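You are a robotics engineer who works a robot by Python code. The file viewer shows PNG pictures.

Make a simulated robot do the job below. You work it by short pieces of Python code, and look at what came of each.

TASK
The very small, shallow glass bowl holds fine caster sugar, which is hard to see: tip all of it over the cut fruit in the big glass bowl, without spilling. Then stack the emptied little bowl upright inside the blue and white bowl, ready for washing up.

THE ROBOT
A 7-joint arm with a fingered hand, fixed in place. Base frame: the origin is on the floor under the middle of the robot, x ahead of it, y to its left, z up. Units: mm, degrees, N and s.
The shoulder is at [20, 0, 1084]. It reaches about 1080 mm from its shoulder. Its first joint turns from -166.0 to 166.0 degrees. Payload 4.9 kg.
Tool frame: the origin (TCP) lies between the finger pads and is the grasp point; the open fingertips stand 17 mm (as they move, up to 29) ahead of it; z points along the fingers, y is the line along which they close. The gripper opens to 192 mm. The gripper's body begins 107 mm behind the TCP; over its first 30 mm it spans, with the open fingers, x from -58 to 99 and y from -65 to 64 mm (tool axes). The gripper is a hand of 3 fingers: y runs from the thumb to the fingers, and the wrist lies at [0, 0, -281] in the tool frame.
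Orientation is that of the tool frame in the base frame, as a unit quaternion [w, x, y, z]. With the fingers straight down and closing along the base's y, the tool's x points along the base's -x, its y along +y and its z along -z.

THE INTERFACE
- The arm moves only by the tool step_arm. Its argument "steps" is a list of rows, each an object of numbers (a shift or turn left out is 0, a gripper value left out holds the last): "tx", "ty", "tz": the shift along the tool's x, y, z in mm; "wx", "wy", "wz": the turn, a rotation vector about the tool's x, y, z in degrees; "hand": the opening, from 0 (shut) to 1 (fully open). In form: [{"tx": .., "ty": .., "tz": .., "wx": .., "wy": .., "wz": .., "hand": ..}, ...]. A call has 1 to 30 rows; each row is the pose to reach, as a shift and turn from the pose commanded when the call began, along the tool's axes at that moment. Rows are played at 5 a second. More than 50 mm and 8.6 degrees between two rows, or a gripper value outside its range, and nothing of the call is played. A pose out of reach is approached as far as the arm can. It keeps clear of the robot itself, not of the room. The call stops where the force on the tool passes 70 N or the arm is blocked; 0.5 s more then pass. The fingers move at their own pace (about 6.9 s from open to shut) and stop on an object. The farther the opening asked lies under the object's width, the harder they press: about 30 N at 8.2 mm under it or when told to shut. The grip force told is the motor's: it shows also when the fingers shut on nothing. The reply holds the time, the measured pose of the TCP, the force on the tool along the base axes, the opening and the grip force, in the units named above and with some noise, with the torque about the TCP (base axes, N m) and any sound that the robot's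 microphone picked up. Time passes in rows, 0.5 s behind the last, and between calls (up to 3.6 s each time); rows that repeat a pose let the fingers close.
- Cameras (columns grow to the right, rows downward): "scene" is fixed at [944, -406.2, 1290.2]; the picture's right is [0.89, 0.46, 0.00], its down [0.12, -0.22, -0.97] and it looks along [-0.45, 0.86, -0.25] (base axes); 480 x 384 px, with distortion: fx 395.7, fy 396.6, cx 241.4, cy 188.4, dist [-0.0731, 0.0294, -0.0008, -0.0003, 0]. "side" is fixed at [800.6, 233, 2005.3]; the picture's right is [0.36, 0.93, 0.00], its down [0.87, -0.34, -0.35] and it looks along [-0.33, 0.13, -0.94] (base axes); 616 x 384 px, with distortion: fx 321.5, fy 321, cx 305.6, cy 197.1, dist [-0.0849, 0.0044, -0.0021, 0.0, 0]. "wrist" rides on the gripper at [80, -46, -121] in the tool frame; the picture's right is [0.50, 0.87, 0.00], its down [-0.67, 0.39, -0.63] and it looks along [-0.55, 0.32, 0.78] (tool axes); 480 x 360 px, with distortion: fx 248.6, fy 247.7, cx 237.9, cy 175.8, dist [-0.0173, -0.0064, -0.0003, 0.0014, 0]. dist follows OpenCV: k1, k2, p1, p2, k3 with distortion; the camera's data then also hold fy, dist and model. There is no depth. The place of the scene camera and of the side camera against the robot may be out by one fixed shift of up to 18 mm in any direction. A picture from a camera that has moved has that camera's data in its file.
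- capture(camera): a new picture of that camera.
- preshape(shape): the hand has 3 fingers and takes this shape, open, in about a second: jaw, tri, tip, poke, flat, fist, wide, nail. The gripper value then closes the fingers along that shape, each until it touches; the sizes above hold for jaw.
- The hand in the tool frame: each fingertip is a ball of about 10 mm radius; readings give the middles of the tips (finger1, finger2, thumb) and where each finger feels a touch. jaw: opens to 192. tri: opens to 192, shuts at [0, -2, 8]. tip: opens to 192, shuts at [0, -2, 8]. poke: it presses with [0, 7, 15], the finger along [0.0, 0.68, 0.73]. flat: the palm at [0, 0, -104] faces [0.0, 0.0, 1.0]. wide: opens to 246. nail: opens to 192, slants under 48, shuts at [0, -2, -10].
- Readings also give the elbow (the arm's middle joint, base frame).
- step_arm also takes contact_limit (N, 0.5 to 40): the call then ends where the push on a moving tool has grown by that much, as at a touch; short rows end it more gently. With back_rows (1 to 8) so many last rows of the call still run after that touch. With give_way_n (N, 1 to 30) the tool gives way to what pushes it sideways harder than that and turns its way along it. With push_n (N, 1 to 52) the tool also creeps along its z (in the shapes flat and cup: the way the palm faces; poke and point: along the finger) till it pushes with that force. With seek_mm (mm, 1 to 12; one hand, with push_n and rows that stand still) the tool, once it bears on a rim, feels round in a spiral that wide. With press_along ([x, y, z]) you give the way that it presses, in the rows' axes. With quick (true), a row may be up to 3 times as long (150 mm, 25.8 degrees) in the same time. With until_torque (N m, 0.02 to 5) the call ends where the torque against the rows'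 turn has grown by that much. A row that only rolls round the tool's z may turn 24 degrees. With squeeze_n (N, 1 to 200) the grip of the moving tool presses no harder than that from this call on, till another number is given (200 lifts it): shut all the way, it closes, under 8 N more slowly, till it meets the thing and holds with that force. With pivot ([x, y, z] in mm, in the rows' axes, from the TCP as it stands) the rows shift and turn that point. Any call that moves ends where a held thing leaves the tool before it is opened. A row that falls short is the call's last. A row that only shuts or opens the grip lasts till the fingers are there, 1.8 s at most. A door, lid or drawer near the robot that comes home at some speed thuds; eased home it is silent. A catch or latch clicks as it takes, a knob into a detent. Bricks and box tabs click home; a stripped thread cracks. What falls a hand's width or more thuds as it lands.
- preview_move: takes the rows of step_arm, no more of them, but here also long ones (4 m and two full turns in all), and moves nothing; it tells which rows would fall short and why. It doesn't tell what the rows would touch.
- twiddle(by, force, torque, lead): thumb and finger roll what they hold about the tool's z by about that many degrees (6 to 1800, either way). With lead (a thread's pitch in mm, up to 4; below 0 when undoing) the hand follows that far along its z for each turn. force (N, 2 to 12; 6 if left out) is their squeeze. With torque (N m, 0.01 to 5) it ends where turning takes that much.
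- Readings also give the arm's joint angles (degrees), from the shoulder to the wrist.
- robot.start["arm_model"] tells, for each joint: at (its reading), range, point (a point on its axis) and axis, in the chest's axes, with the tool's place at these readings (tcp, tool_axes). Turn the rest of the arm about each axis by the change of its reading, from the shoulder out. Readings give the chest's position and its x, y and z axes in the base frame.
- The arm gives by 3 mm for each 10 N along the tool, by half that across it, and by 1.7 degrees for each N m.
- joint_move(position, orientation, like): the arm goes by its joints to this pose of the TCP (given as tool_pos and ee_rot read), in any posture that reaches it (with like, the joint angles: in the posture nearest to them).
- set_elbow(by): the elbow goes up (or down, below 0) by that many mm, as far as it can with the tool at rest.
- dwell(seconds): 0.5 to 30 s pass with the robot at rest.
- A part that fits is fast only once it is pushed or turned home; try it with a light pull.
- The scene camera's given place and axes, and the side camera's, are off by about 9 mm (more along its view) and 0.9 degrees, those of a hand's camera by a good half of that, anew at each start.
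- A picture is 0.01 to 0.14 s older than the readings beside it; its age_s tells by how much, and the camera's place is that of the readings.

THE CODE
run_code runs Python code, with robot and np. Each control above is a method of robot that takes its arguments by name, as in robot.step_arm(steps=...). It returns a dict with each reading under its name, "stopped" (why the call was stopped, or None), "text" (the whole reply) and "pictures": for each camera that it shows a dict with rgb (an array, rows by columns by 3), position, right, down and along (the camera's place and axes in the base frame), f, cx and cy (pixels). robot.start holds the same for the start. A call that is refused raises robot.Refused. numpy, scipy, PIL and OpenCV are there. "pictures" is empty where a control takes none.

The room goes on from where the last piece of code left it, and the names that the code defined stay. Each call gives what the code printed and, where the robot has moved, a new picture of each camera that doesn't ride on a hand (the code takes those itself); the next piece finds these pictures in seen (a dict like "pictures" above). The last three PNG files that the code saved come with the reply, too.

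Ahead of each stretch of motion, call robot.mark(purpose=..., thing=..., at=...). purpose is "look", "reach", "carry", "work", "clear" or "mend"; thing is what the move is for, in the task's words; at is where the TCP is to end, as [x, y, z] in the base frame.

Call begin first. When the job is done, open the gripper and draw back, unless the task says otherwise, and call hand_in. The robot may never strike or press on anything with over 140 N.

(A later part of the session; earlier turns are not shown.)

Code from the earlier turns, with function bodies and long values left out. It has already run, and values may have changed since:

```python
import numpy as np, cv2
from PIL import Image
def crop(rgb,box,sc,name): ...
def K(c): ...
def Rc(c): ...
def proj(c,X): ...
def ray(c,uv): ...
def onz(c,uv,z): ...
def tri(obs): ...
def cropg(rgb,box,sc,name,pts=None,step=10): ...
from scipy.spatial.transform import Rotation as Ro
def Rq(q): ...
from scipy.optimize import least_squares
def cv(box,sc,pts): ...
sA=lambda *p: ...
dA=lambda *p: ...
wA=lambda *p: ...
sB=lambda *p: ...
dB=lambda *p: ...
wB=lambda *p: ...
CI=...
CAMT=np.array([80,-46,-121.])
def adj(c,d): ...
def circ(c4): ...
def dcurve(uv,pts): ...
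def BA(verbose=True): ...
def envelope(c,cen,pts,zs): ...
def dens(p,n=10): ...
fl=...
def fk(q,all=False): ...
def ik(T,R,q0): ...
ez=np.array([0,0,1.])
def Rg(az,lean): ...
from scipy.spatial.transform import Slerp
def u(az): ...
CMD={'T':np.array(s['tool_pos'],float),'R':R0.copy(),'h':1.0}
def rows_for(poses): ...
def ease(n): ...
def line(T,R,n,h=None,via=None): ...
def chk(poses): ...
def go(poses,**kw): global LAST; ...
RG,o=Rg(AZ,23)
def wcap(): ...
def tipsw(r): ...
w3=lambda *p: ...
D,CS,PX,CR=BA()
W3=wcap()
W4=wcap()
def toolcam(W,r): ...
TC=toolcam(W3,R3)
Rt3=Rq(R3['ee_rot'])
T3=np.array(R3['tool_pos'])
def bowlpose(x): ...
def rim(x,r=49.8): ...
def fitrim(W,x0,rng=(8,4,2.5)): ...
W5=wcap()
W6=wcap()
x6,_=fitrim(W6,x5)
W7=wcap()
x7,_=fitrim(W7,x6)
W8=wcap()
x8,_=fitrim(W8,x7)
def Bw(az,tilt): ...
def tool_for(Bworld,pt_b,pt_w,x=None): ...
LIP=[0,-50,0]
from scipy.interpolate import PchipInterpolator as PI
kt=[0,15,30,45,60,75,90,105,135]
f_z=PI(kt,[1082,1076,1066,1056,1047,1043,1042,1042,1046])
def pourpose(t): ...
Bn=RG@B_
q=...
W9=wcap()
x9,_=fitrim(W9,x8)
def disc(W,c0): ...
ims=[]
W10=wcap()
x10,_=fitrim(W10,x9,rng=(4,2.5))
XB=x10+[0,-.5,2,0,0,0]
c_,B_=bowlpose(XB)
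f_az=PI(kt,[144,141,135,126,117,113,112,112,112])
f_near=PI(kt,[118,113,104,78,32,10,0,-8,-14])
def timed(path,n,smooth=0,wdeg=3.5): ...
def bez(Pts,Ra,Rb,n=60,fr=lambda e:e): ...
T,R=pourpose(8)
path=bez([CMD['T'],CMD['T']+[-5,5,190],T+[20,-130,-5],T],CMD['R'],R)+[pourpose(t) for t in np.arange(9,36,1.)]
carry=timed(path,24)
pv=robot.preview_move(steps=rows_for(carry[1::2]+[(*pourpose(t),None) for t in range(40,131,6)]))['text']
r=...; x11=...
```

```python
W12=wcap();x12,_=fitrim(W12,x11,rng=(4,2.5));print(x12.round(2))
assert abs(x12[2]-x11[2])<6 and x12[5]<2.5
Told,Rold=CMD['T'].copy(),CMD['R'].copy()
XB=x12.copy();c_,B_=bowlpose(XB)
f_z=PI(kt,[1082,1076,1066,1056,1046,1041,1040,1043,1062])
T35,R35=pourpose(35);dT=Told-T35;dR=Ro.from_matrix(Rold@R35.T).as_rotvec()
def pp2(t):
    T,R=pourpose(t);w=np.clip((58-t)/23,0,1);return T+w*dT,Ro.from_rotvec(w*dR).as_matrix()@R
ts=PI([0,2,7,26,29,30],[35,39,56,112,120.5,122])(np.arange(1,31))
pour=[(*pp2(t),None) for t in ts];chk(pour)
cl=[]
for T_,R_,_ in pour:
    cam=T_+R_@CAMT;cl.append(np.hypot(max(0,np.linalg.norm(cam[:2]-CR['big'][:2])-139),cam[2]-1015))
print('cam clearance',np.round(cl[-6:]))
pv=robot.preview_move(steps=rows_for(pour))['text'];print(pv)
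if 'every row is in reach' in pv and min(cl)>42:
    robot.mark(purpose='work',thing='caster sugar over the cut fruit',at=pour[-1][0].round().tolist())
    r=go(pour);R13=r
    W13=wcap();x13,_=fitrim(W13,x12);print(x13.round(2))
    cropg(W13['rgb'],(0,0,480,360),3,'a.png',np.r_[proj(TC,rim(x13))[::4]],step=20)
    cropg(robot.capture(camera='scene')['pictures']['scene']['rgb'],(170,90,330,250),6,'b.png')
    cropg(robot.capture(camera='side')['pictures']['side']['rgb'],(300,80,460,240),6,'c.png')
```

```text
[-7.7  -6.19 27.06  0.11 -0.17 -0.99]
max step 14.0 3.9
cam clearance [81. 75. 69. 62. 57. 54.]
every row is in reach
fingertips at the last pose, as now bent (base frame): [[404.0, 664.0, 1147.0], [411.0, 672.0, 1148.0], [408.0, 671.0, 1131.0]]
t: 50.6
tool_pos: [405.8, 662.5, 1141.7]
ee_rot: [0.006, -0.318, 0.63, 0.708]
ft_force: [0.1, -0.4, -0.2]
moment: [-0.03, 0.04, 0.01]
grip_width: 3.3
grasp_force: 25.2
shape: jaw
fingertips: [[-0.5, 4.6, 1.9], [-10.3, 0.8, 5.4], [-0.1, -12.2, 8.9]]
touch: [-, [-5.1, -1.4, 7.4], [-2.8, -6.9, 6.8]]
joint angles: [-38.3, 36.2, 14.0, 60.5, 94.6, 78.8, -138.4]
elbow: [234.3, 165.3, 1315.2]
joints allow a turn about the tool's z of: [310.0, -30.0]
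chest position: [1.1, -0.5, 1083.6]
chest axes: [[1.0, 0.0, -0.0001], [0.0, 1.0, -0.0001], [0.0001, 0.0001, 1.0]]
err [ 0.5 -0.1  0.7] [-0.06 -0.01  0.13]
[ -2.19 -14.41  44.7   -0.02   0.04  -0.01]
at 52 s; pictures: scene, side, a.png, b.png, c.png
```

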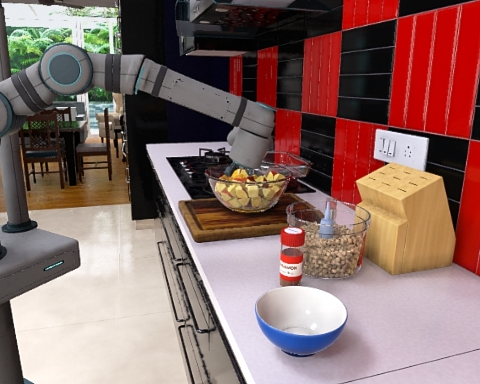

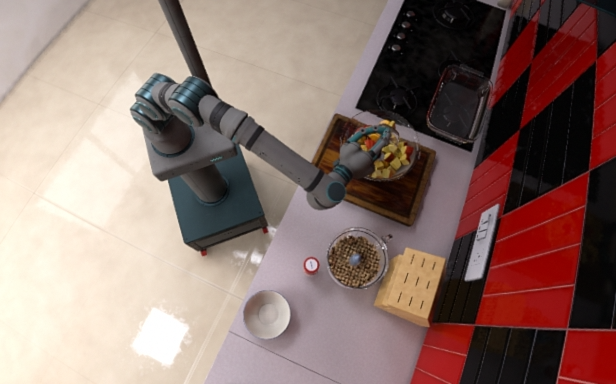

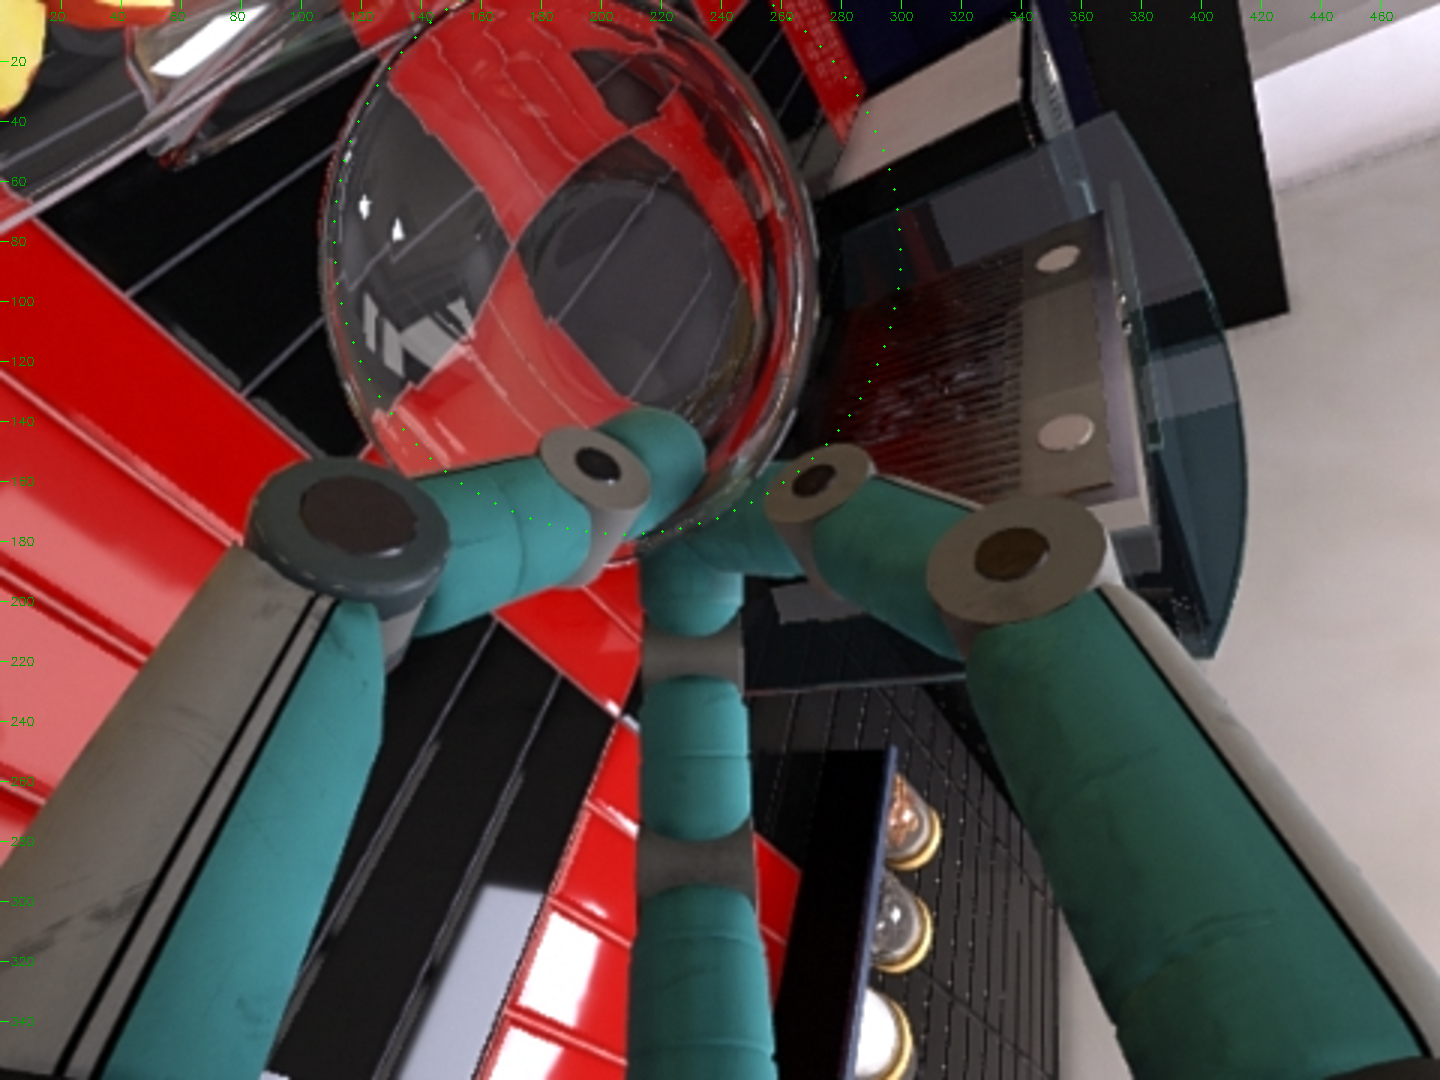

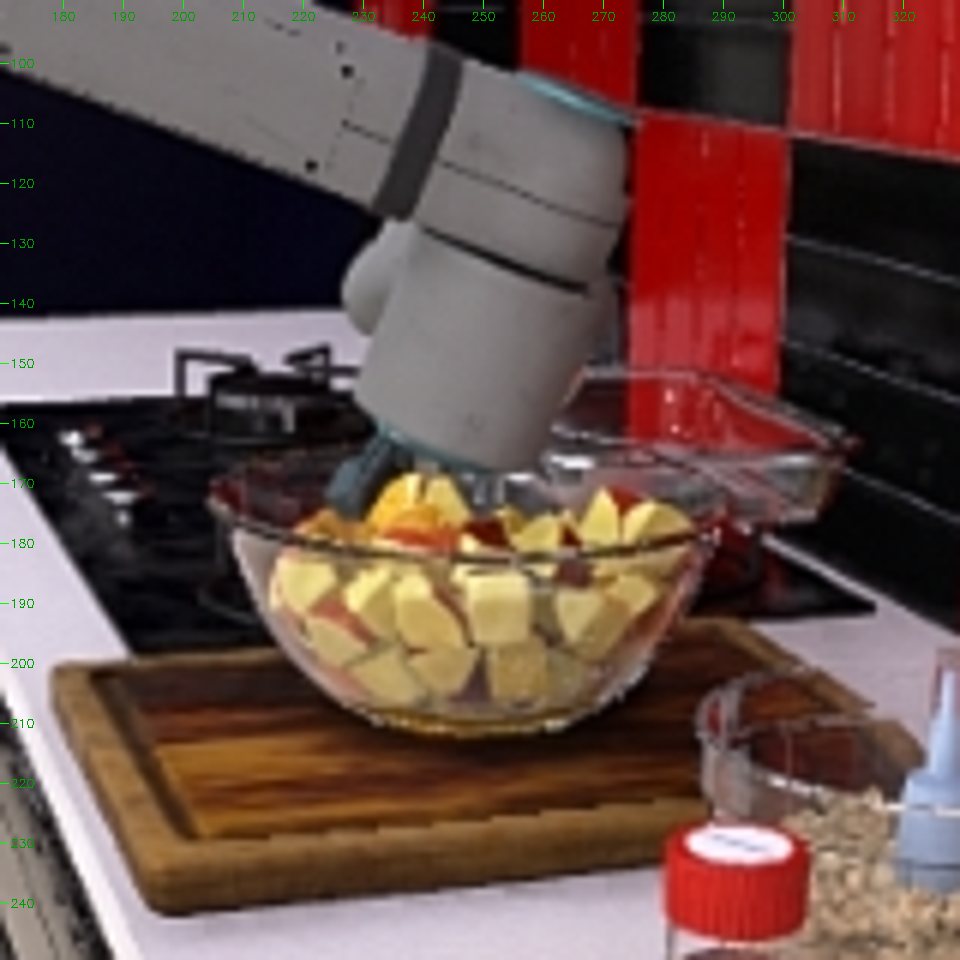

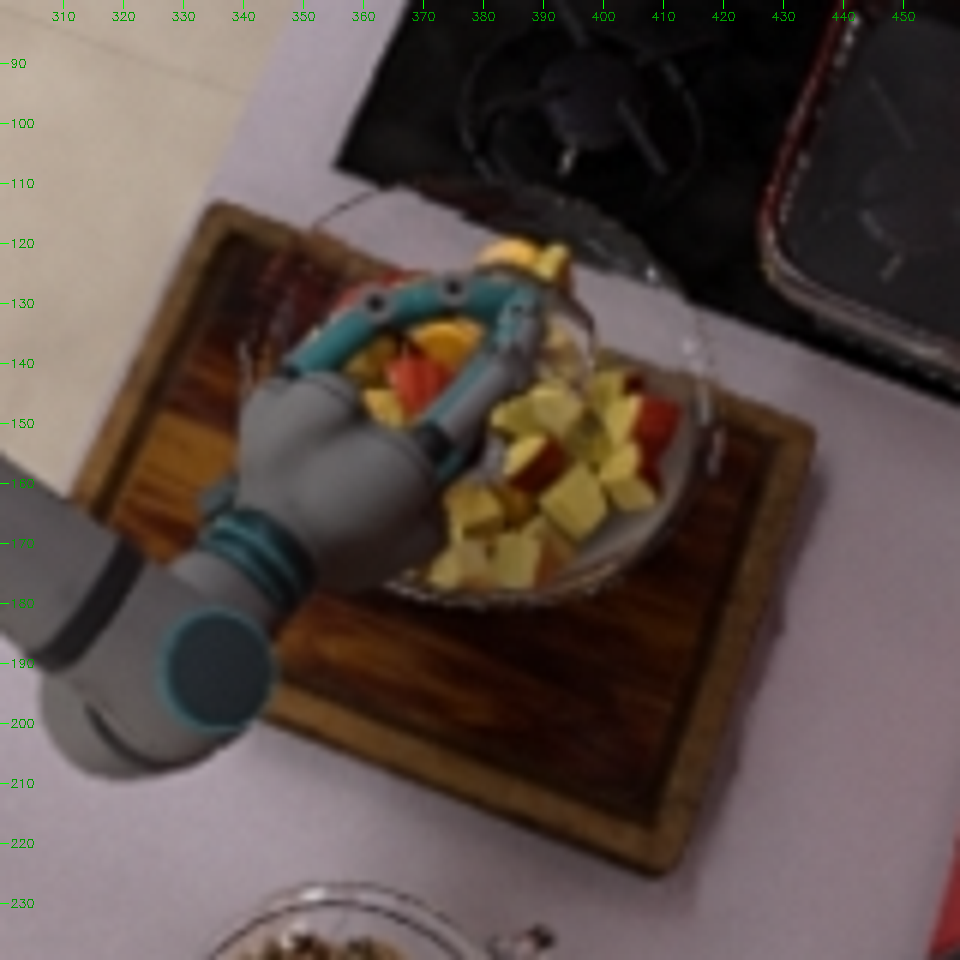

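```python
W14=wcap()
cropg(W14['rgb'],(90,0,300,200),5,'a.png',proj(TC,rim(x12))[::6],step=20)
# finger joints in the tool frame
c3=adj(W3,D[2])
for nm,us,uw in (('f1 distal',(335,456),(275.7,152.7)),('f1 mid',(215,333),(338,182)),('th distal',(461,412),(200.7,156.3)),('th mid',(500,270),(119.5,171.5))):
    X,e=tri([(CS['scene'],cv((180,200),10,us)[0]),(c3,np.array(uw))]);Xt=Rt3.T@(X-T3)
    d=np.array([.866,.5]) if nm[0]=='f' else np.array([0,-1.]);print(nm,Xt.round(1),'radial',(Xt[:2]@d).round(1),'lat',(Xt[0]*d[1]-Xt[1]*d[0]).round(1),e)
cs=CS['scene']
sil=dens(sA(50,770,62,825,90,880,130,932,180,972,230,993,280,1001,340,993,400,965,450,922,490,870,514,805))
zs=np.arange(875,941,5.);print(np.c_[zs,envelope(cs,CR['blue'],sil,zs)].round(1).T)
r_=least_squares(lambda x:np.concatenate([dcurve(proj(CS[v],circ(x)),u_) for v,u_ in fl.items()]),[765,136,882,32]);print('blue floor',r_.x)
```

```text
f1 distal [ 27.6   6.3 -10.4] radial 27.0 lat 8.4 [array([-0.2,  0.1]), array([-0.9,  0.5])]
f1 mid [ 46.7  15.4 -45.9] radial 48.2 lat 10.0 [array([ 0.1, -0. ]), array([ 0.4, -0.2])]
th distal [  9.5 -25.5 -14.8] radial 25.5 lat -9.5 [array([-0.2,  0.2]), array([-0.9,  0.7])]
th mid [  8.7 -53.6 -45.4] radial 53.6 lat -8.7 [array([-0.4,  0.6]), array([-3.5,  3.1])]
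[[875.  880.  885.  890.  895.  900.  905.  910.  915.  920.  925.  930.  935.  940. ]
 [ 34.7  40.9  46.3  50.9  54.9  58.4  61.6  64.5  67.1  69.5  71.5  73.1  74.2  74.8]]
blue floor [770.97039822 136.95721485 883.26853614  32.20973685]
at 55 s; pictures: a.png
```

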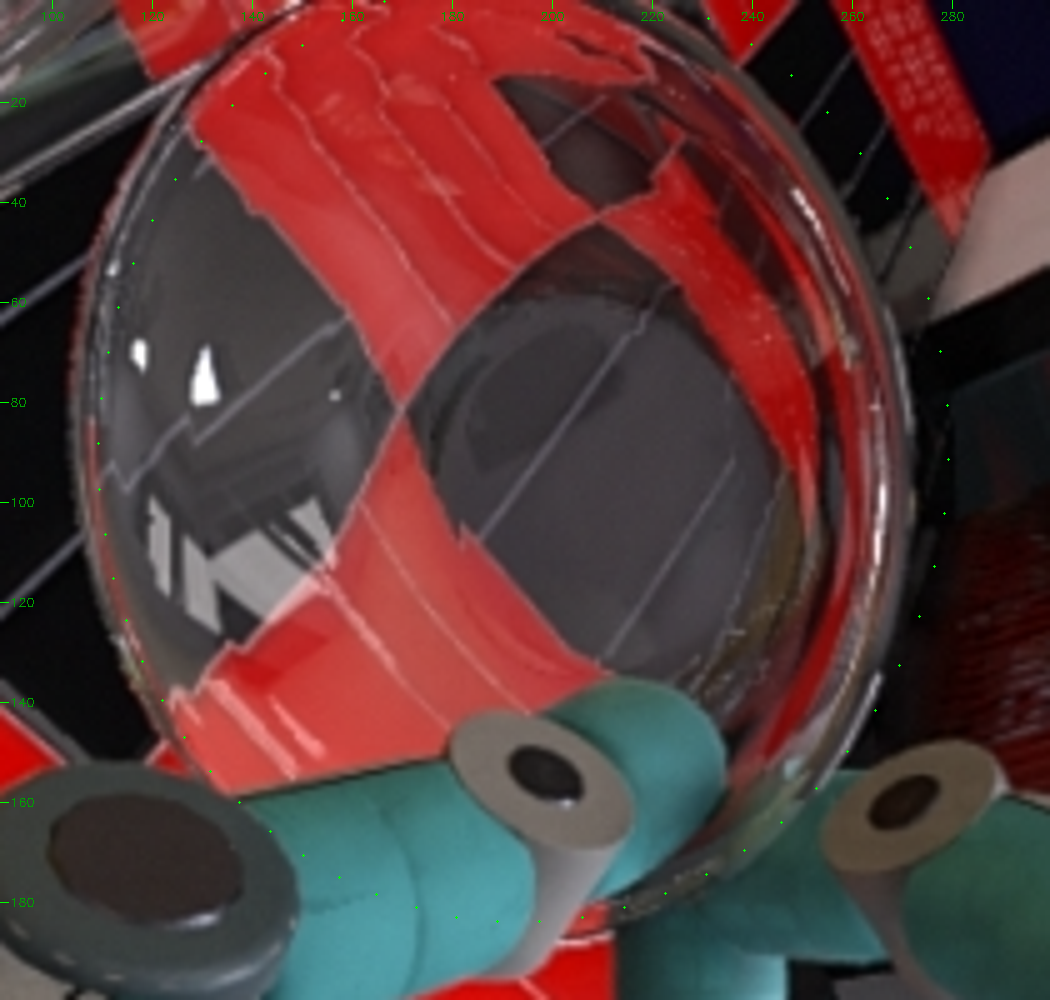

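```python
BI=np.array([(0,881),(20,881.5),(32,883),(40,886.5),(46,891.5),(51,897),(55,902),(60.5,911),(65.5,920),(69,930),(70.5,938),(72.5,940.5),(74.8,939)])
def densify(P,step=1.):
    d=np.r_[0,np.cumsum(np.linalg.norm(np.diff(P,axis=0),axis=1))];ss=np.arange(0,d[-1],step);return np.c_[[np.interp(ss,d,P[:,k]) for k in range(P.shape[1])]].T
BId=densify(BI)
def bluedist(X,cb):
    rr=np.linalg.norm(X[:,:2]-cb[:2],axis=1);q=np.c_[rr,X[:,2]-(cb[2]-939.5)]
    d=np.linalg.norm(q[:,None]-BId[None],axis=2).min(1)
    ins=(rr<74.8)&(q[:,1]<np.interp(rr,BI[:,0],BI[:,1]));return np.where(ins,-d,d)
SP=np.array([(24,-40),(28,-38.5),(31,-36),(35,-32),(37.5,-28),(41.6,-20),(45.1,-12),(50.8,-1)])
a_=np.radians(np.arange(0,360,10));SPT=np.concatenate([np.c_[r_*np.cos(a_),r_*np.sin(a_),np.full_like(a_,z_)] for r_,z_ in SP])
def fingers(dr):
    out=[]
    for d,rm in (((.866,.5),48.5),((-.866,.5),48.5),((0,-1),53)):
        P=densify(np.array([(12+dr,4,9.5),(28+.8*dr,-11,11),(rm+.5*dr,-46,12),(45,-112,11)]),3)
        out.append(np.c_[P[:,0]*d[0],P[:,0]*d[1],P[:,1],P[:,2]])
    return out
def place(az,tilt,roll,dy,dx,cb,x):
    B=Bw(az,tilt)@Ro.from_rotvec([0,np.radians(roll),0]).as_matrix()
    cxy=np.r_[cb[:2],0]+dy*u(az)+dx*u(az-90);X=SPT@B.T+cxy
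    rr=np.linalg.norm(X[:,:2]-cb[:2],axis=1);dz=np.interp(rr,BI[:,0],BI[:,1])+(cb[2]-939.5)-X[:,2];i=dz.argmax()
    cen=cxy+ez*dz[i];T,R=tool_for(B,[0,0,0],cen,x)
    cl=[[ (bluedist(T+F[:,:3]@R.T,cb)-F[:,3]).min() for F in fingers(dr)[:2]] for dr in (0,7)]
    return T,R,cen,(cen+B@[0,0,-25]),np.array(cl),SPT[i]
for tilt in (10,15,20,25,30,35):
    for dy in (0,-4,-8,-12,-16,-20):
        T,R,cen,com,cl,cp=place(130,tilt,0,dy,0,CR['blue'],x12)
        print(tilt,dy,'cen z',cen[2].round(1),'com',((com-np.r_[CR['blue'][:2],0])@u(130)).round(1),com[2].round(1),'cl',cl.round(1).ravel(),'contact',cp.round(),'T',T.round())
```

```text
10 0 cen z 924.9 com 4.3 900.3 cl [ -5.6 -17.8  -7.9 -17.1] contact [ -0. -24. -40.] T [738. 177. 926.]
10 -4 cen z 925.1 com 0.3 900.5 cl [ -2.5 -16.4  -4.9 -17.8] contact [ -0. -24. -40.] T [740. 174. 926.]
10 -8 cen z 925.6 com -3.7 901.0 cl [  0.6 -16.1  -1.9 -16.2] contact [ -0. -24. -40.] T [743. 171. 926.]
10 -12 cen z 926.1 com -7.7 901.5 cl [  3.7 -16.2   1.1 -16.2] contact [ -0. -28. -38.] T [746. 168. 927.]
10 -16 cen z 930.8 com -11.7 906.2 cl [  9.  -11.1   6.3 -14.4] contact [ -0. -51.  -1.] T [748. 165. 931.]
10 -20 cen z 944.3 com -15.7 919.7 cl [19.5  1.5 16.6 -2.8] contact [ -0. -51.  -1.] T [751. 162. 945.]
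15 0 cen z 926.1 com 6.5 902.0 cl [ -1.1 -15.6  -3.5 -14.8] contact [ -0. -24. -40.] T [738. 177. 931.]
15 -4 cen z 926.2 com 2.5 902.1 cl [  1.9 -14.1  -0.7 -15.4] contact [ -0. -24. -40.] T [741. 174. 931.]
15 -8 cen z 926.5 com -1.5 902.4 cl [  5.  -13.    2.3 -13.9] contact [ -0. -28. -38.] T [743. 171. 932.]
15 -12 cen z 927.0 com -5.5 902.9 cl [  8.2 -10.5   5.4 -14.1] contact [ -0. -28. -38.] T [746. 168. 932.]
15 -16 cen z 932.8 com -9.5 908.7 cl [14.  -3.8 11.  -8.1] contact [ -0. -51.  -1.] T [748. 165. 938.]
15 -20 cen z 943.5 com -13.5 919.4 cl [22.9  6.7 20.   2.1] contact [ -0. -51.  -1.] T [751. 162. 949.]
20 0 cen z 927.0 com 8.6 903.5 cl [  3.4 -11.2   1.2 -14.1] contact [ -0. -28. -38.] T [738. 177. 937.]
20 -4 cen z 927.1 com 4.6 903.6 cl [  6.3 -10.1   3.9 -13.1] contact [ -0. -28. -38.] T [741. 174. 937.]
20 -8 cen z 927.3 com 0.6 903.9 cl [  9.2  -7.4   6.6 -11.4] contact [ -0. -28. -38.] T [744. 170. 937.]
20 -12 cen z 927.8 com -3.4 904.4 cl [12.4 -4.2  9.5 -8.8] contact [ -0. -28. -38.] T [746. 167. 937.]
20 -16 cen z 934.5 com -7.4 911.0 cl [18.8  3.1 16.  -1.5] contact [ -0. -51.  -1.] T [749. 164. 944.]
20 -20 cen z 943.7 com -11.4 920.2 cl [27.  12.5 24.3  8.3] contact [ -0. -51.  -1.] T [751. 161. 953.]
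25 0 cen z 927.9 com 10.6 905.2 cl [ 7.8 -5.4  5.5 -9.3] contact [ -0. -28. -38.] T [739. 176. 942.]
25 -4 cen z 928.0 com 6.6 905.3 cl [10.9 -3.2  8.5 -7. ] contact [ -0. -28. -38.] T [742. 173. 942.]
25 -8 cen z 928.1 com 2.6 905.4 cl [13.8 -1.  11.3 -4.6] contact [ -0. -28. -38.] T [744. 170. 942.]
25 -12 cen z 928.6 com -1.4 906.0 cl [16.8  2.  14.1 -2. ] contact [ -0. -51.  -1.] T [747. 167. 942.]
25 -16 cen z 935.3 com -5.4 912.7 cl [23.5  9.5 20.7  5.7] contact [ -0. -51.  -1.] T [749. 164. 949.]
25 -20 cen z 942.7 com -9.4 920.0 cl [30.6 17.6 27.7 13.9] contact [ -0. -51.  -1.] T [752. 161. 956.]
30 0 cen z 928.4 com 12.5 906.8 cl [11.5  0.6  9.2 -3.5] contact [ -0. -28. -38.] T [740. 175. 946.]
30 -4 cen z 928.5 com 8.5 906.9 cl [14.9  3.1 12.4 -0.8] contact [ -0. -28. -38.] T [743. 172. 947.]
30 -8 cen z 928.6 com 4.5 907.0 cl [18.1  5.6 15.4  1.8] contact [ -0. -28. -38.] T [745. 169. 947.]
30 -12 cen z 929.0 com 0.5 907.4 cl [21.2  8.3 18.4  4.6] contact [ -0. -51.  -1.] T [748. 166. 947.]
30 -16 cen z 935.6 com -3.5 913.9 cl [27.6 15.9 24.7 12.1] contact [ -0. -51.  -1.] T [750. 163. 954.]
30 -20 cen z 942.6 com -7.5 921.0 cl [34.4 23.8 31.3 19.9] contact [ -0. -51.  -1.] T [753. 159. 961.]
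35 0 cen z 928.6 com 14.3 908.1 cl [14.5  6.2 12.4  1.9] contact [ -0. -28. -38.] T [741. 173. 951.]
35 -4 cen z 928.7 com 10.3 908.2 cl [18.1  8.9 15.7  4.8] contact [ -0. -28. -38.] T [744. 170. 951.]
35 -8 cen z 928.8 com 6.3 908.3 cl [21.7 11.6 19.   7.6] contact [ -0. -28. -38.] T [746. 167. 951.]
35 -12 cen z 929.5 com 2.3 909.0 cl [25.3 14.8 22.3 10.9] contact [ -0. -51.  -1.] T [749. 164. 952.]
35 -16 cen z 935.2 com -1.7 914.8 cl [31.1 21.7 28.1 17.7] contact [ -0. -51.  -1.] T [751. 161. 957.]
35 -20 cen z 941.9 com -5.7 921.4 cl [37.3 29.2 34.2 25.2] contact [ -0. -51.  -1.] T [754. 158. 964.]
at 55 s; pictures: none, as the robot has not moved
```

```python
import itertools
def bestplace(cb,x,az=130,mincl=2.5,tilts=(22,24,26,28,30,32),rolls=(-12,-8,-4,0,4,8,12)):
    res=[]
    for tilt,roll,ang in itertools.product(tilts,rolls,(-30,0,30)):
        dy=-10*np.cos(np.radians(ang));dx=10*np.sin(np.radians(ang))
        T,R,cen,com,cl,cp=place(az,tilt,roll,dy,dx,cb,x)
        c12=min((bluedist(T+F[:,:3]@R.T,cb)-F[:,3]).min() for F in fingers(11)[:2])
        if c12>=mincl: res.append((com[2],tilt,roll,dy,dx,c12,cp[2]))
    res.sort();return res
res=bestplace(CR['blue'],x12);print(np.round(res[:5],1))
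PL=res[0][1:5]
TPl,RPl,*_=place(130,*PL,CR['blue'],x12)
Tab=TPl+[0,0,65]
path=bez([CMD['T'],CMD['T']+[20,-120,5],Tab+[-40,70,150],Tab],CMD['R'],RPl,fr=lambda e:min(1,1-(1-min(1,e/0.8))**2))
c2=timed(path,27);chk(c2)
c_,B_=bowlpose(x12);q=np.array(LAST['joint angles']);mc=1e9
for T_,R_,_ in c2:
    X=T_+(c_+SPT@B_.T)@R_.T;cam=T_+R_@CAMT
    def cyl(X,c,r,z): return np.hypot(np.maximum(0,np.linalg.norm(X[:,:2]-c,axis=1)-r),np.maximum(0,X[:,2]-z)).min()
    ob=[(CR['big'][:2],140,1020),(PX['spike'][:2],100,1030),(PX['cin'][:2],26,997),(CR['blue'][:2],75,940)]
    d=[cyl(X,*b) for b in ob];dc=min(cyl(cam[None],*b) for b in ob)-25;mc=min(mc,min(d[:3]),dc)
    print(np.round(d),round(dc),np.linalg.norm(T_-281*R_[:,2]-[21,0,1084]).round(),end=' | ')
pv=robot.preview_move(steps=rows_for(c2))['text'];print(pv,mc)
if 'every row is in reach' in pv and mc>20:
    robot.mark(purpose='carry',thing='emptied little glass bowl into the blue and white bowl',at=TPl.round().tolist())
    r=go(c2);R15=r
    W15=wcap();x15,_=fitrim(W15,x12);print(x15.round(2))
    cropg(W15['rgb'],(60,0,360,250),4,'a.png',np.r_[proj(TC,rim(x15))[::4],proj(adj(W15,D[2]),circ(CR['blue'])[::3])],step=20)
    S15=robot.capture(camera='scene')['pictures']['scene']
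    cropg(S15['rgb'],(220,200,380,370),6,'b.png',np.r_[proj(CS['scene'],np.array(r['tool_pos'])+rim(x15)@Rq(r['ee_rot']).T)[::6],proj(CS['scene'],circ(CR['blue'])[::6])])
    cropg(robot.capture(camera='side')['pictures']['side']['rgb'],(290,80,460,240),6,'c.png')
```

```text
[[907.3  30.   -8.  -10.    0.    2.5 -38.5]
 [907.6  32.    0.   -8.7  -5.    2.9 -38.5]
 [907.6  32.    0.  -10.    0.    3.1 -38.5]
 [907.6  30.  -12.  -10.    0.    3.6 -38.5]
 [907.6  32.   -4.  -10.    0.    3.9 -38.5]]
max step 39.1 7.2
[ 31. 263. 426. 587.] 27 656.0 | [ 29. 259. 422. 583.] 35 656.0 | [ 27. 252. 415. 577.] 47 656.0 | [ 25. 242. 405. 567.] 64 658.0 | [ 23. 228. 391. 552.] 86 662.0 | [ 22. 209. 370. 530.] 110 668.0 | [ 22. 187. 343. 501.] 137 676.0 | [ 24. 161. 311. 468.] 166 685.0 | [ 37. 132. 275. 432.] 173 695.0 | [ 58. 104. 237. 394.] 180 705.0 | [ 91.  79. 198. 355.] 188 714.0 | [127.  62. 160. 316.] 196 722.0 | [160.  54. 125. 277.] 203 729.0 | [196.  48.  96. 241.] 211 734.0 | [233.  47.  78. 206.] 217 738.0 | [270.  51.  63. 176.] 224 741.0 | [307.  60.  55. 149.] 227 744.0 | [343.  75.  56. 125.] 227 747.0 | [376.  93.  64. 102.] 229 750.0 | [406. 113.  72.  85.] 231 754.0 | [433. 132.  85.  71.] 232 757.0 | [455. 151. 100.  56.] 217 760.0 | [473. 166. 114.  42.] 202 761.0 | [486. 178. 125.  28.] 189 761.0 | [495. 186. 133.  16.] 177 760.0 | [499. 190. 137.   9.] 170 760.0 | [501. 192. 139.   6.] 167 759.0 | every row is in reach
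fingertips at the last pose, as now bent (base frame): [[744.0, 171.0, 1011.0], [753.0, 177.0, 1007.0], [759.0, 163.0, 1005.0]] 21.934104760228365
t: 62.4
tool_pos: [749.2, 167.9, 1010.9]
ee_rot: [0.025, -0.522, 0.852, -0.011]
ft_force: [-0.4, 0.6, -1.2]
moment: [0.01, 0.02, 0.0]
grip_width: 3.3
grasp_force: 24.5
shape: jaw
fingertips: [[-2.2, 5.7, 2.1], [-9.4, -0.1, 5.6], [-0.1, -12.2, 8.9]]
touch: [-, [-5.9, -1.5, 7.5], [-2.9, -7.2, 7.0]]
joint angles: [-18.5, 49.8, 3.8, 39.7, -0.6, 83.8, -134.3]
elbow: [312.7, 97.0, 1277.4]
joints allow a turn about the tool's z of: [300.0, -30.0]
chest position: [1.1, -0.5, 1083.6]
chest axes: [[1.0, 0.0, -0.0001], [0.0, 1.0, -0.0001], [0.0001, 0.0001, 1.0]]
err [ 1.9  0.  -0.8] [ 0.03  0.01 -0.11]
[-7.15 -0.94 22.91  0.06 -0.12 -0.62]
at 62 s; pictures: scene, side, a.png, b.png, c.png
```

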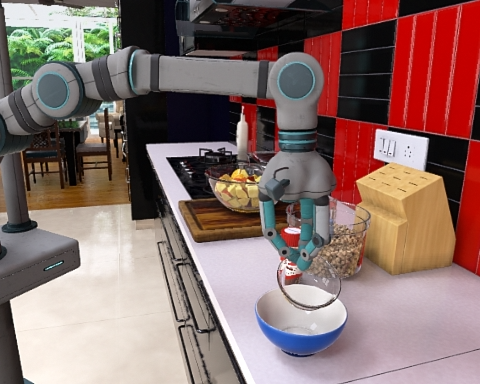

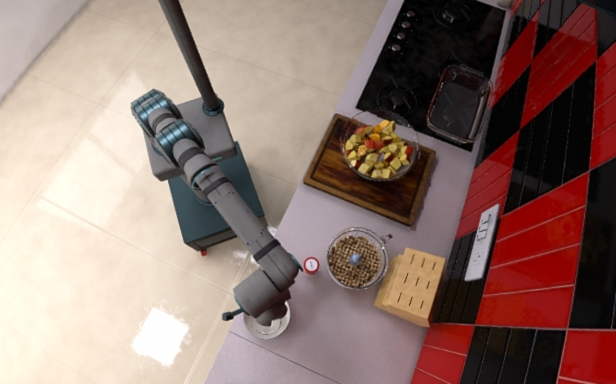

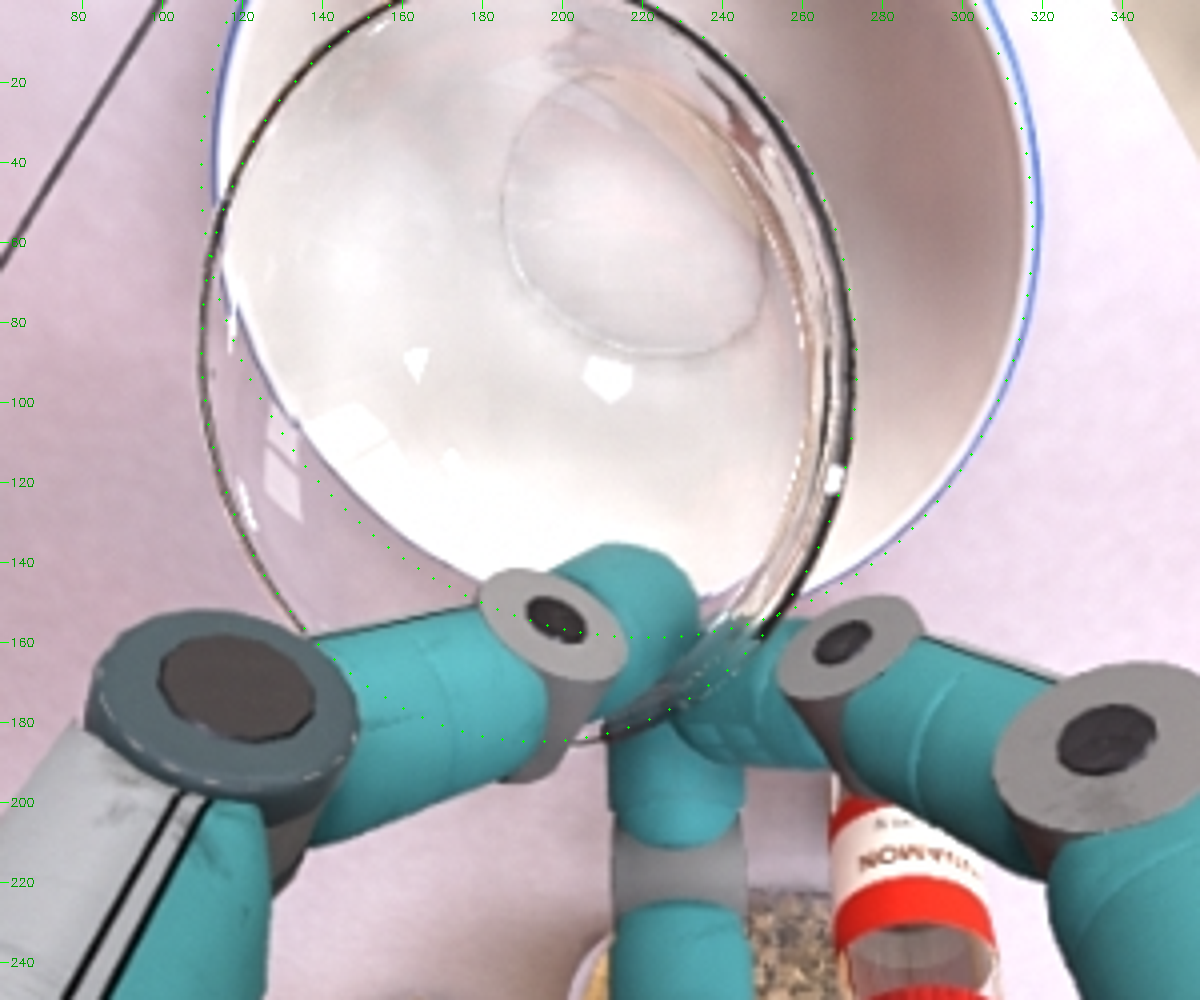

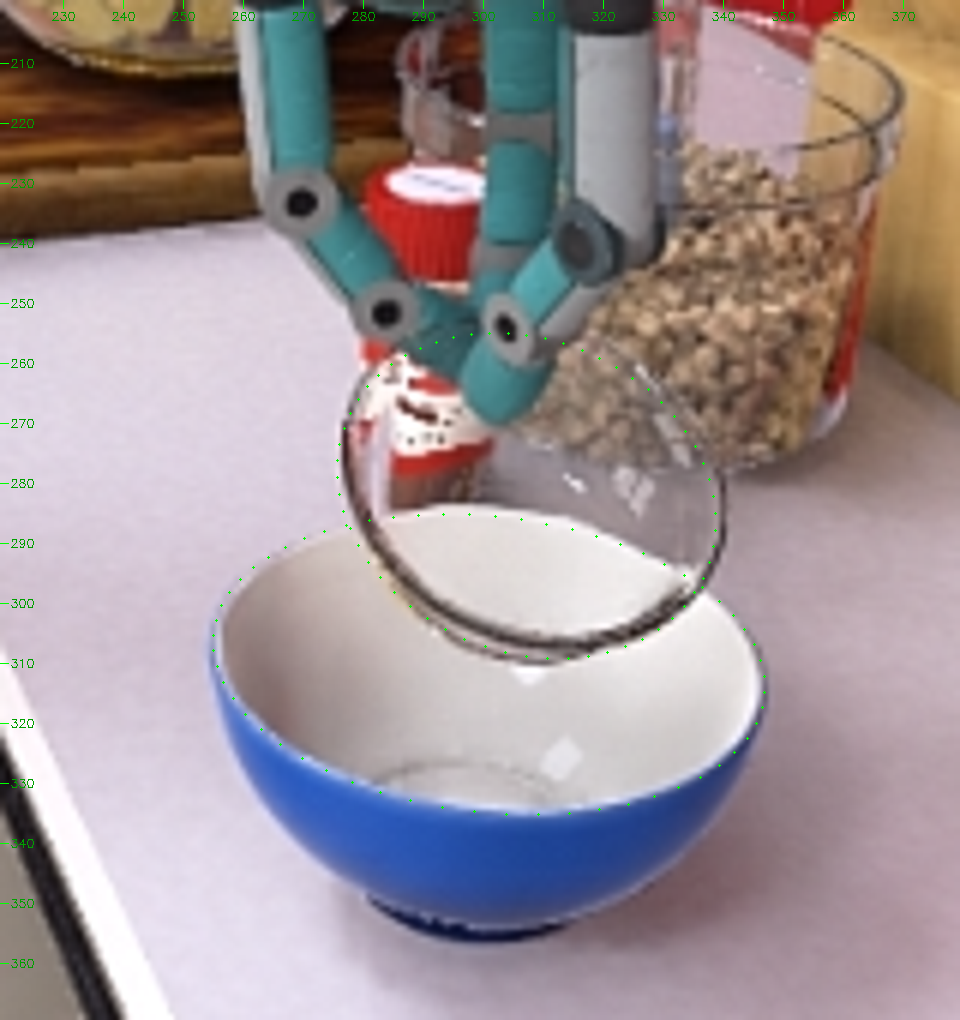

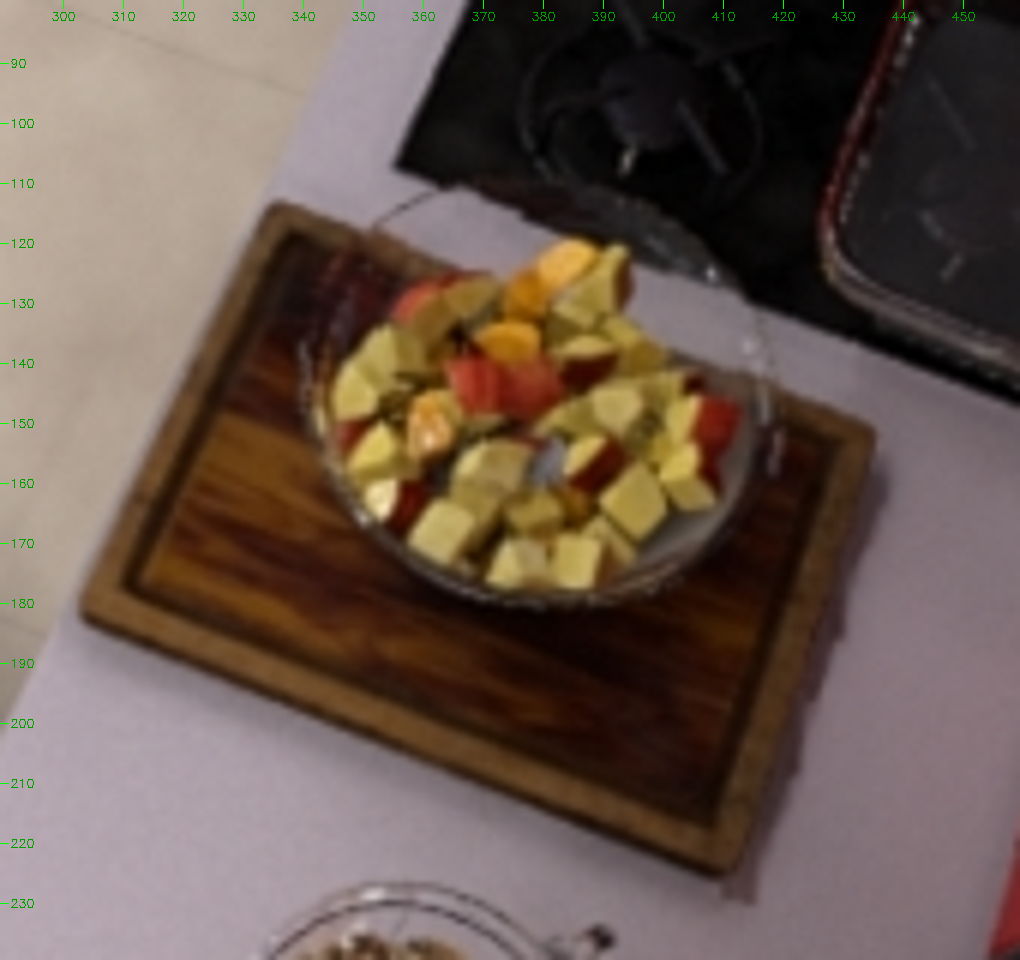

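```python
c15=adj(W15,D[2])
bp=cv((60,0),4,[(236,3),(218,80),(212,160),(993,3),(1030,100),(1043,200),(1033,320),(995,420),(945,495),(880,555),(820,590)])
rb=least_squares(lambda x:np.r_[dcurve(proj(c15,circ(x)),bp),dcurve(proj(CS['scene'],circ(x)),CI['blue']['scene'])],CR['blue']);print(rb.x,rb.fun.round(1))
fp=cv((60,0),4,[(503,215),(515,140),(560,85),(520,290),(580,340),(660,355),(730,340),(765,285)])
rf=least_squares(lambda x:np.r_[dcurve(proj(c15,circ(x)),fp),dcurve(proj(CS['scene'],circ(x)),fl['scene'])],[771,137,883,32]);print(rf.x)
CB=rb.x
W16=wcap();x16,_=fitrim(W16,x15,rng=(4,2.5));print(x16.round(2))
assert np.linalg.norm(CB[:3]-CR['blue'][:3])<7 and abs(x16[2]-x15[2])<8
Bn=CMD['R']@bowlpose(x16)[1];azn=np.degrees(np.arctan2(Bn[1,1],Bn[0,1]))
res=bestplace(CB,x16,az=azn,tilts=(28,30,32),rolls=(-12,-8,-4));print(azn,np.round(res[:3],1))
TPl,RPl,cenP,*_=place(azn,*res[0][1:5],CB,x16);print(TPl,cenP)
err=np.array(R15['tool_pos'])-CMD['T']
robot.mark(purpose='carry',thing='emptied little glass bowl into the blue and white bowl',at=TPl.round().tolist())
Ta,Ra=CMD['T'].copy(),CMD['R'].copy();Te=TPl-err;sl=Slerp([0,1],Ro.from_matrix([Ra,RPl]))
H=Ta[2]-Te[2];hs=np.r_[np.linspace(H,9,13)[1:],6.5,4.5,3,1.5,0,-1.5]
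dn=[]
for h in hs:
    e=min(1,(H-h)/30);dn.append((np.r_[(Ta+(Te-Ta)*e)[:2],Te[2]+h],sl(e).as_matrix(),None))
chk(dn)
r=go(dn,contact_limit=2.5);R17=r
W17=wcap();x17,_=fitrim(W17,x16);print(x17.round(2))
cropg(W17['rgb'],(40,0,380,280),3,'a.png',np.r_[proj(TC,rim(x16))[::4],proj(adj(W17,D[2]),circ(CB)[::3])],step=20)
S17=robot.capture(camera='scene')['pictures']['scene']
cropg(S17['rgb'],(240,240,370,370),8,'b.png',np.r_[proj(CS['scene'],np.array(r['tool_pos'])+rim(x16)@Rq(r['ee_rot']).T)[::6],proj(CS['scene'],circ(CR['blue'])[::6])])
```

```text
[769.8304065  137.08486387 939.72020427  73.86656425] [ 0.3 -0.6 -1.   0.5  0.7  0.3  0.5  0.  -0.1 -0.4 -0.8 -1.1 -0.2 -0.2 -0.1  0.1  0.   0.8  1.5  1.1  0.5 -0.  -0.3 -1.3 -2.1]
[772.59834132 137.5961656  883.92230612  31.60911743]
[-7.21 -0.94 22.91  0.07 -0.14 -0.72]
131.55466843312698 [[907.   28.   -8.   -8.7  -5.    2.7 -38.5]
 [907.   28.   -8.  -10.    0.    2.7 -38.5]
 [907.3  30.   -4.  -10.    0.    4.1 -38.5]]
[739.84954175 163.45896631 945.40941627] [771.83343483 127.28752354 928.81673425]
max step 5.0 0.9
t: 66.4
tool_pos: [740.9, 162.3, 946.0]
ee_rot: [0.066, -0.501, 0.863, -0.007]
ft_force: [0.5, -0.3, -1.4]
moment: [0.0, 0.01, -0.01]
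grip_width: 3.0
grasp_force: 25.3
shape: jaw
fingertips: [[-2.2, 5.7, 2.1], [-9.4, -0.1, 5.6], [-0.1, -12.2, 8.9]]
touch: [-, [-6.0, -0.7, 6.6], [-2.8, -7.0, 7.0]]
joint angles: [-17.8, 41.8, 7.0, 57.7, 0.9, 65.8, -132.8]
elbow: [291.8, 86.9, 1305.7]
joints allow a turn about the tool's z of: [300.0, -30.0]
chest position: [1.1, -0.5, 1083.6]
chest axes: [[1.0, 0.0, -0.0001], [0.0, 1.0, -0.0001], [0.0001, 0.0001, 1.0]]
err [ 2.9 -1.1  1.3] [-0.03  0.18 -0.11]
[-7.77 -0.46 21.77  0.04 -0.1  -0.44]
at 66 s; pictures: scene, side, a.png, b.png
```

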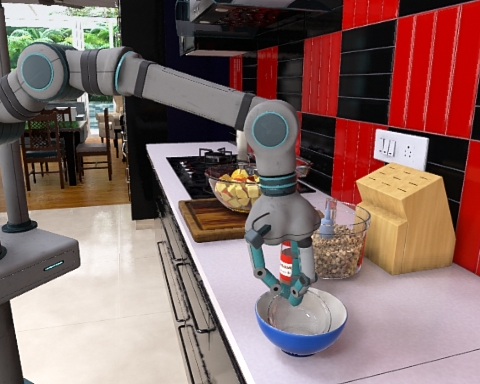

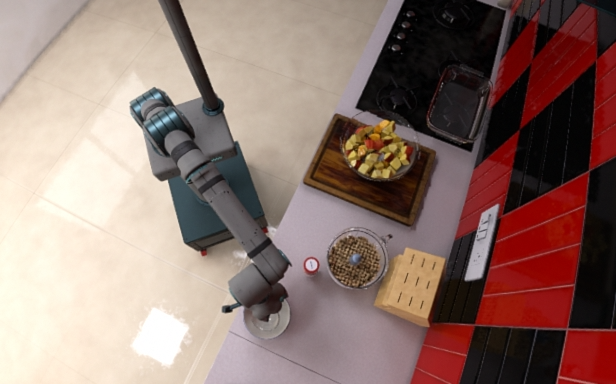

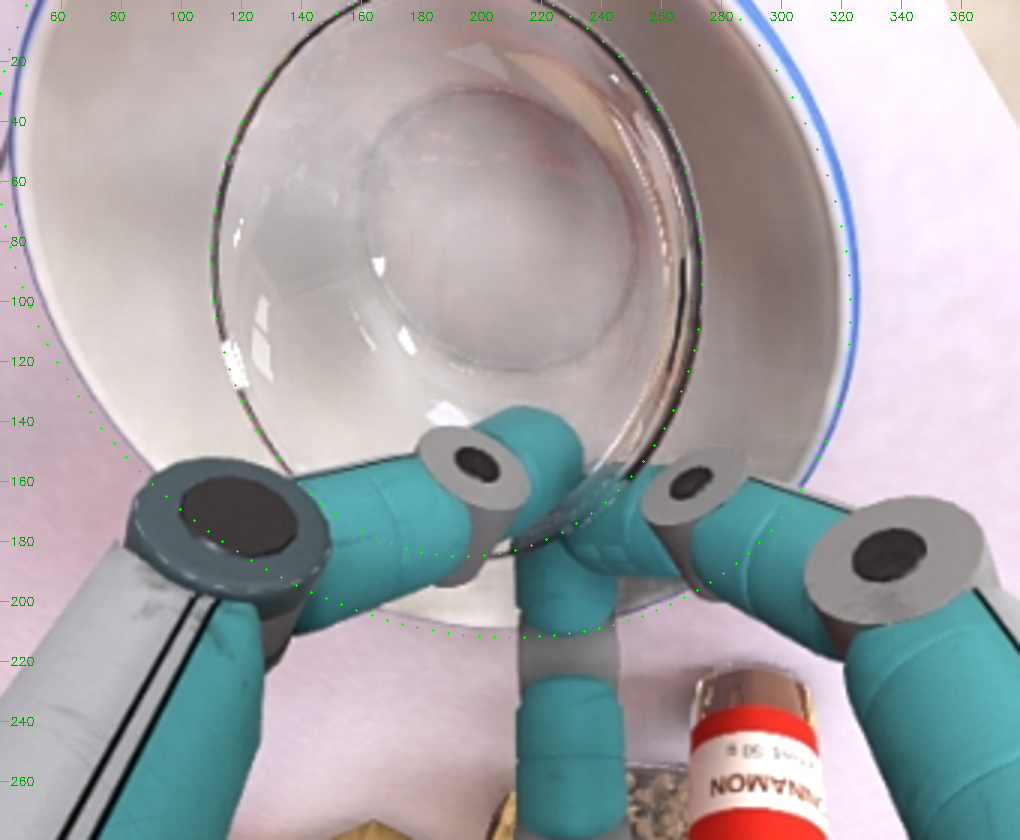

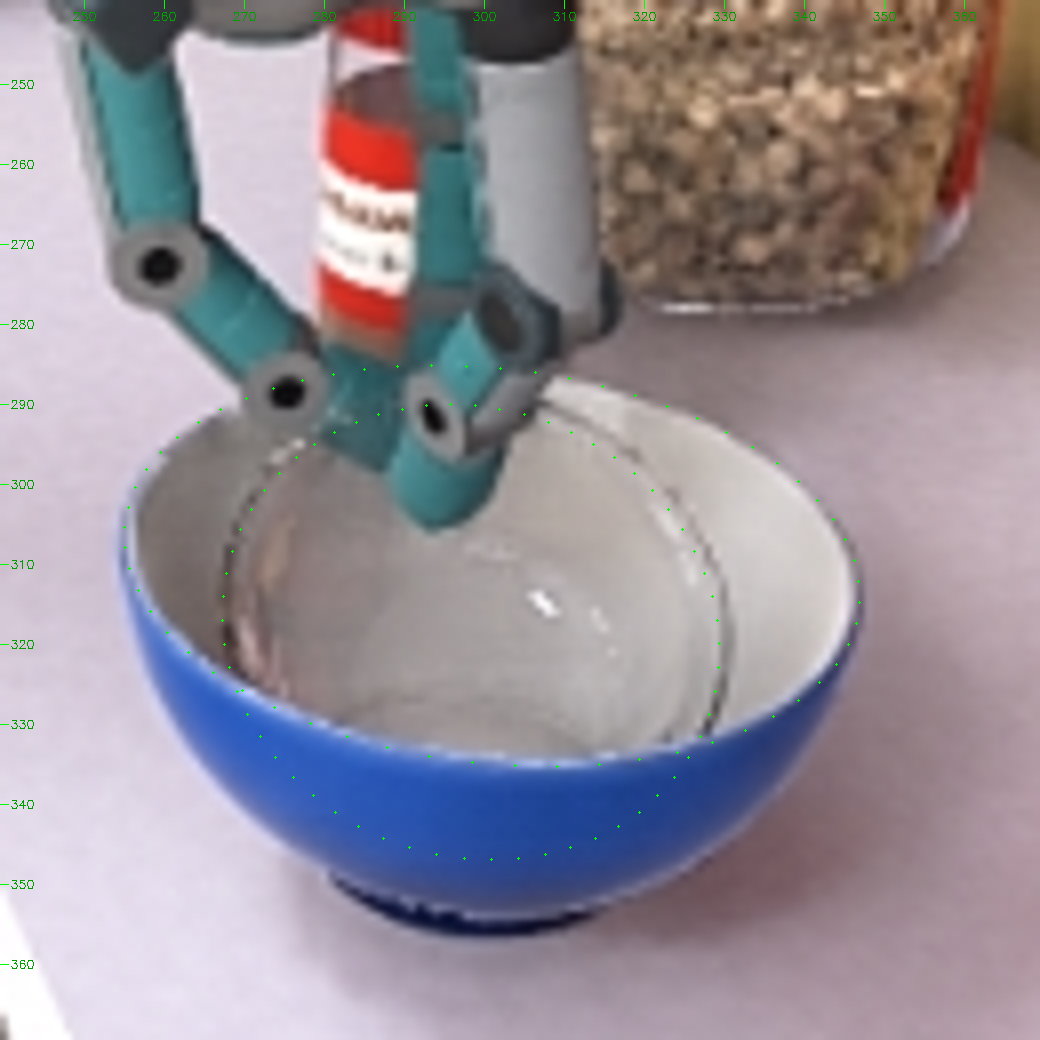

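```python
c17=adj(W17,D[2])
bp2=cv((40,0),3,[(33,3),(10,130),(25,260),(60,345),(757,3),(820,110),(858,270),(848,390),(808,485),(660,610)])
rb2=least_squares(lambda x:np.r_[dcurve(proj(c17,circ(x)),bp2),(x[3]-74.5)*10],CB);print(rb2.x,rb2.fun.round(1))
Tm=np.array(R17['tool_pos']);Rm=Rq(R17['ee_rot'])
for dz in (0,-3,-6): print(dz,[[ (bluedist(Tm+[0,0,dz]+F[:,:3]@Rm.T,rb2.x)-F[:,3]).min().round(1) for F in fingers(dr)[:2]] for dr in (0,6,11)])
r=go([(CMD['T']+[0,0,-k*0.8],CMD['R'],None) for k in range(1,8)],contact_limit=2.0);R18=r
W18=wcap();x18,_=fitrim(W18,x17);print(x18.round(2))
cropg(W18['rgb'],(40,0,380,280),3,'a.png',np.r_[proj(TC,rim(x17))[::4],proj(adj(W18,D[2]),circ(rb2.x)[::3])],step=20)
S18=robot.capture(camera='scene')['pictures']['scene']
cropg(S18['rgb'],(240,240,370,370),8,'b.png',np.r_[proj(CS['scene'],circ(CR['blue'])[::6])])
```

```text
[768.60260014 136.25769724 937.46525813  74.5       ] [ 0.  -1.   0.3  0.4  1.2  0.2 -1.2 -0.9 -0.2  1.6  0. ]
0 [[np.float64(12.7), np.float64(11.5)], [np.float64(9.4), np.float64(8.4)], [np.float64(7.0), np.float64(5.7)]]
-3 [[np.float64(10.8), np.float64(9.3)], [np.float64(7.4), np.float64(6.4)], [np.float64(4.8), np.float64(3.6)]]
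-6 [[np.float64(9.0), np.float64(7.1)], [np.float64(5.6), np.float64(4.2)], [np.float64(2.9), np.float64(1.6)]]
t: 68.2
tool_pos: [738.9, 164.5, 941.0]
ee_rot: [0.066, -0.501, 0.863, -0.007]
ft_force: [0.0, -0.1, 0.0]
moment: [0.01, 0.01, -0.03]
grip_width: 3.0
grasp_force: 24.6
shape: jaw
fingertips: [[-2.2, 5.7, 2.1], [-9.4, -0.1, 5.6], [-0.1, -12.2, 8.9]]
touch: [-, [-5.5, -1.4, 6.5], [-4.2, -6.6, 6.1]]
joint angles: [-17.9, 41.7, 7.3, 58.1, 0.8, 65.1, -132.7]
elbow: [290.8, 87.8, 1306.3]
joints allow a turn about the tool's z of: [300.0, -30.0]
chest position: [1.1, -0.5, 1083.6]
chest axes: [[1.0, 0.0, -0.0001], [0.0, 1.0, -0.0001], [0.0001, 0.0001, 1.0]]
err [0.9 1.1 1.9] [-0.03  0.18 -0.11]
[-7.47 -0.29 22.07  0.03 -0.05 -0.23]
at 68 s; pictures: scene, side, a.png, b.png
```

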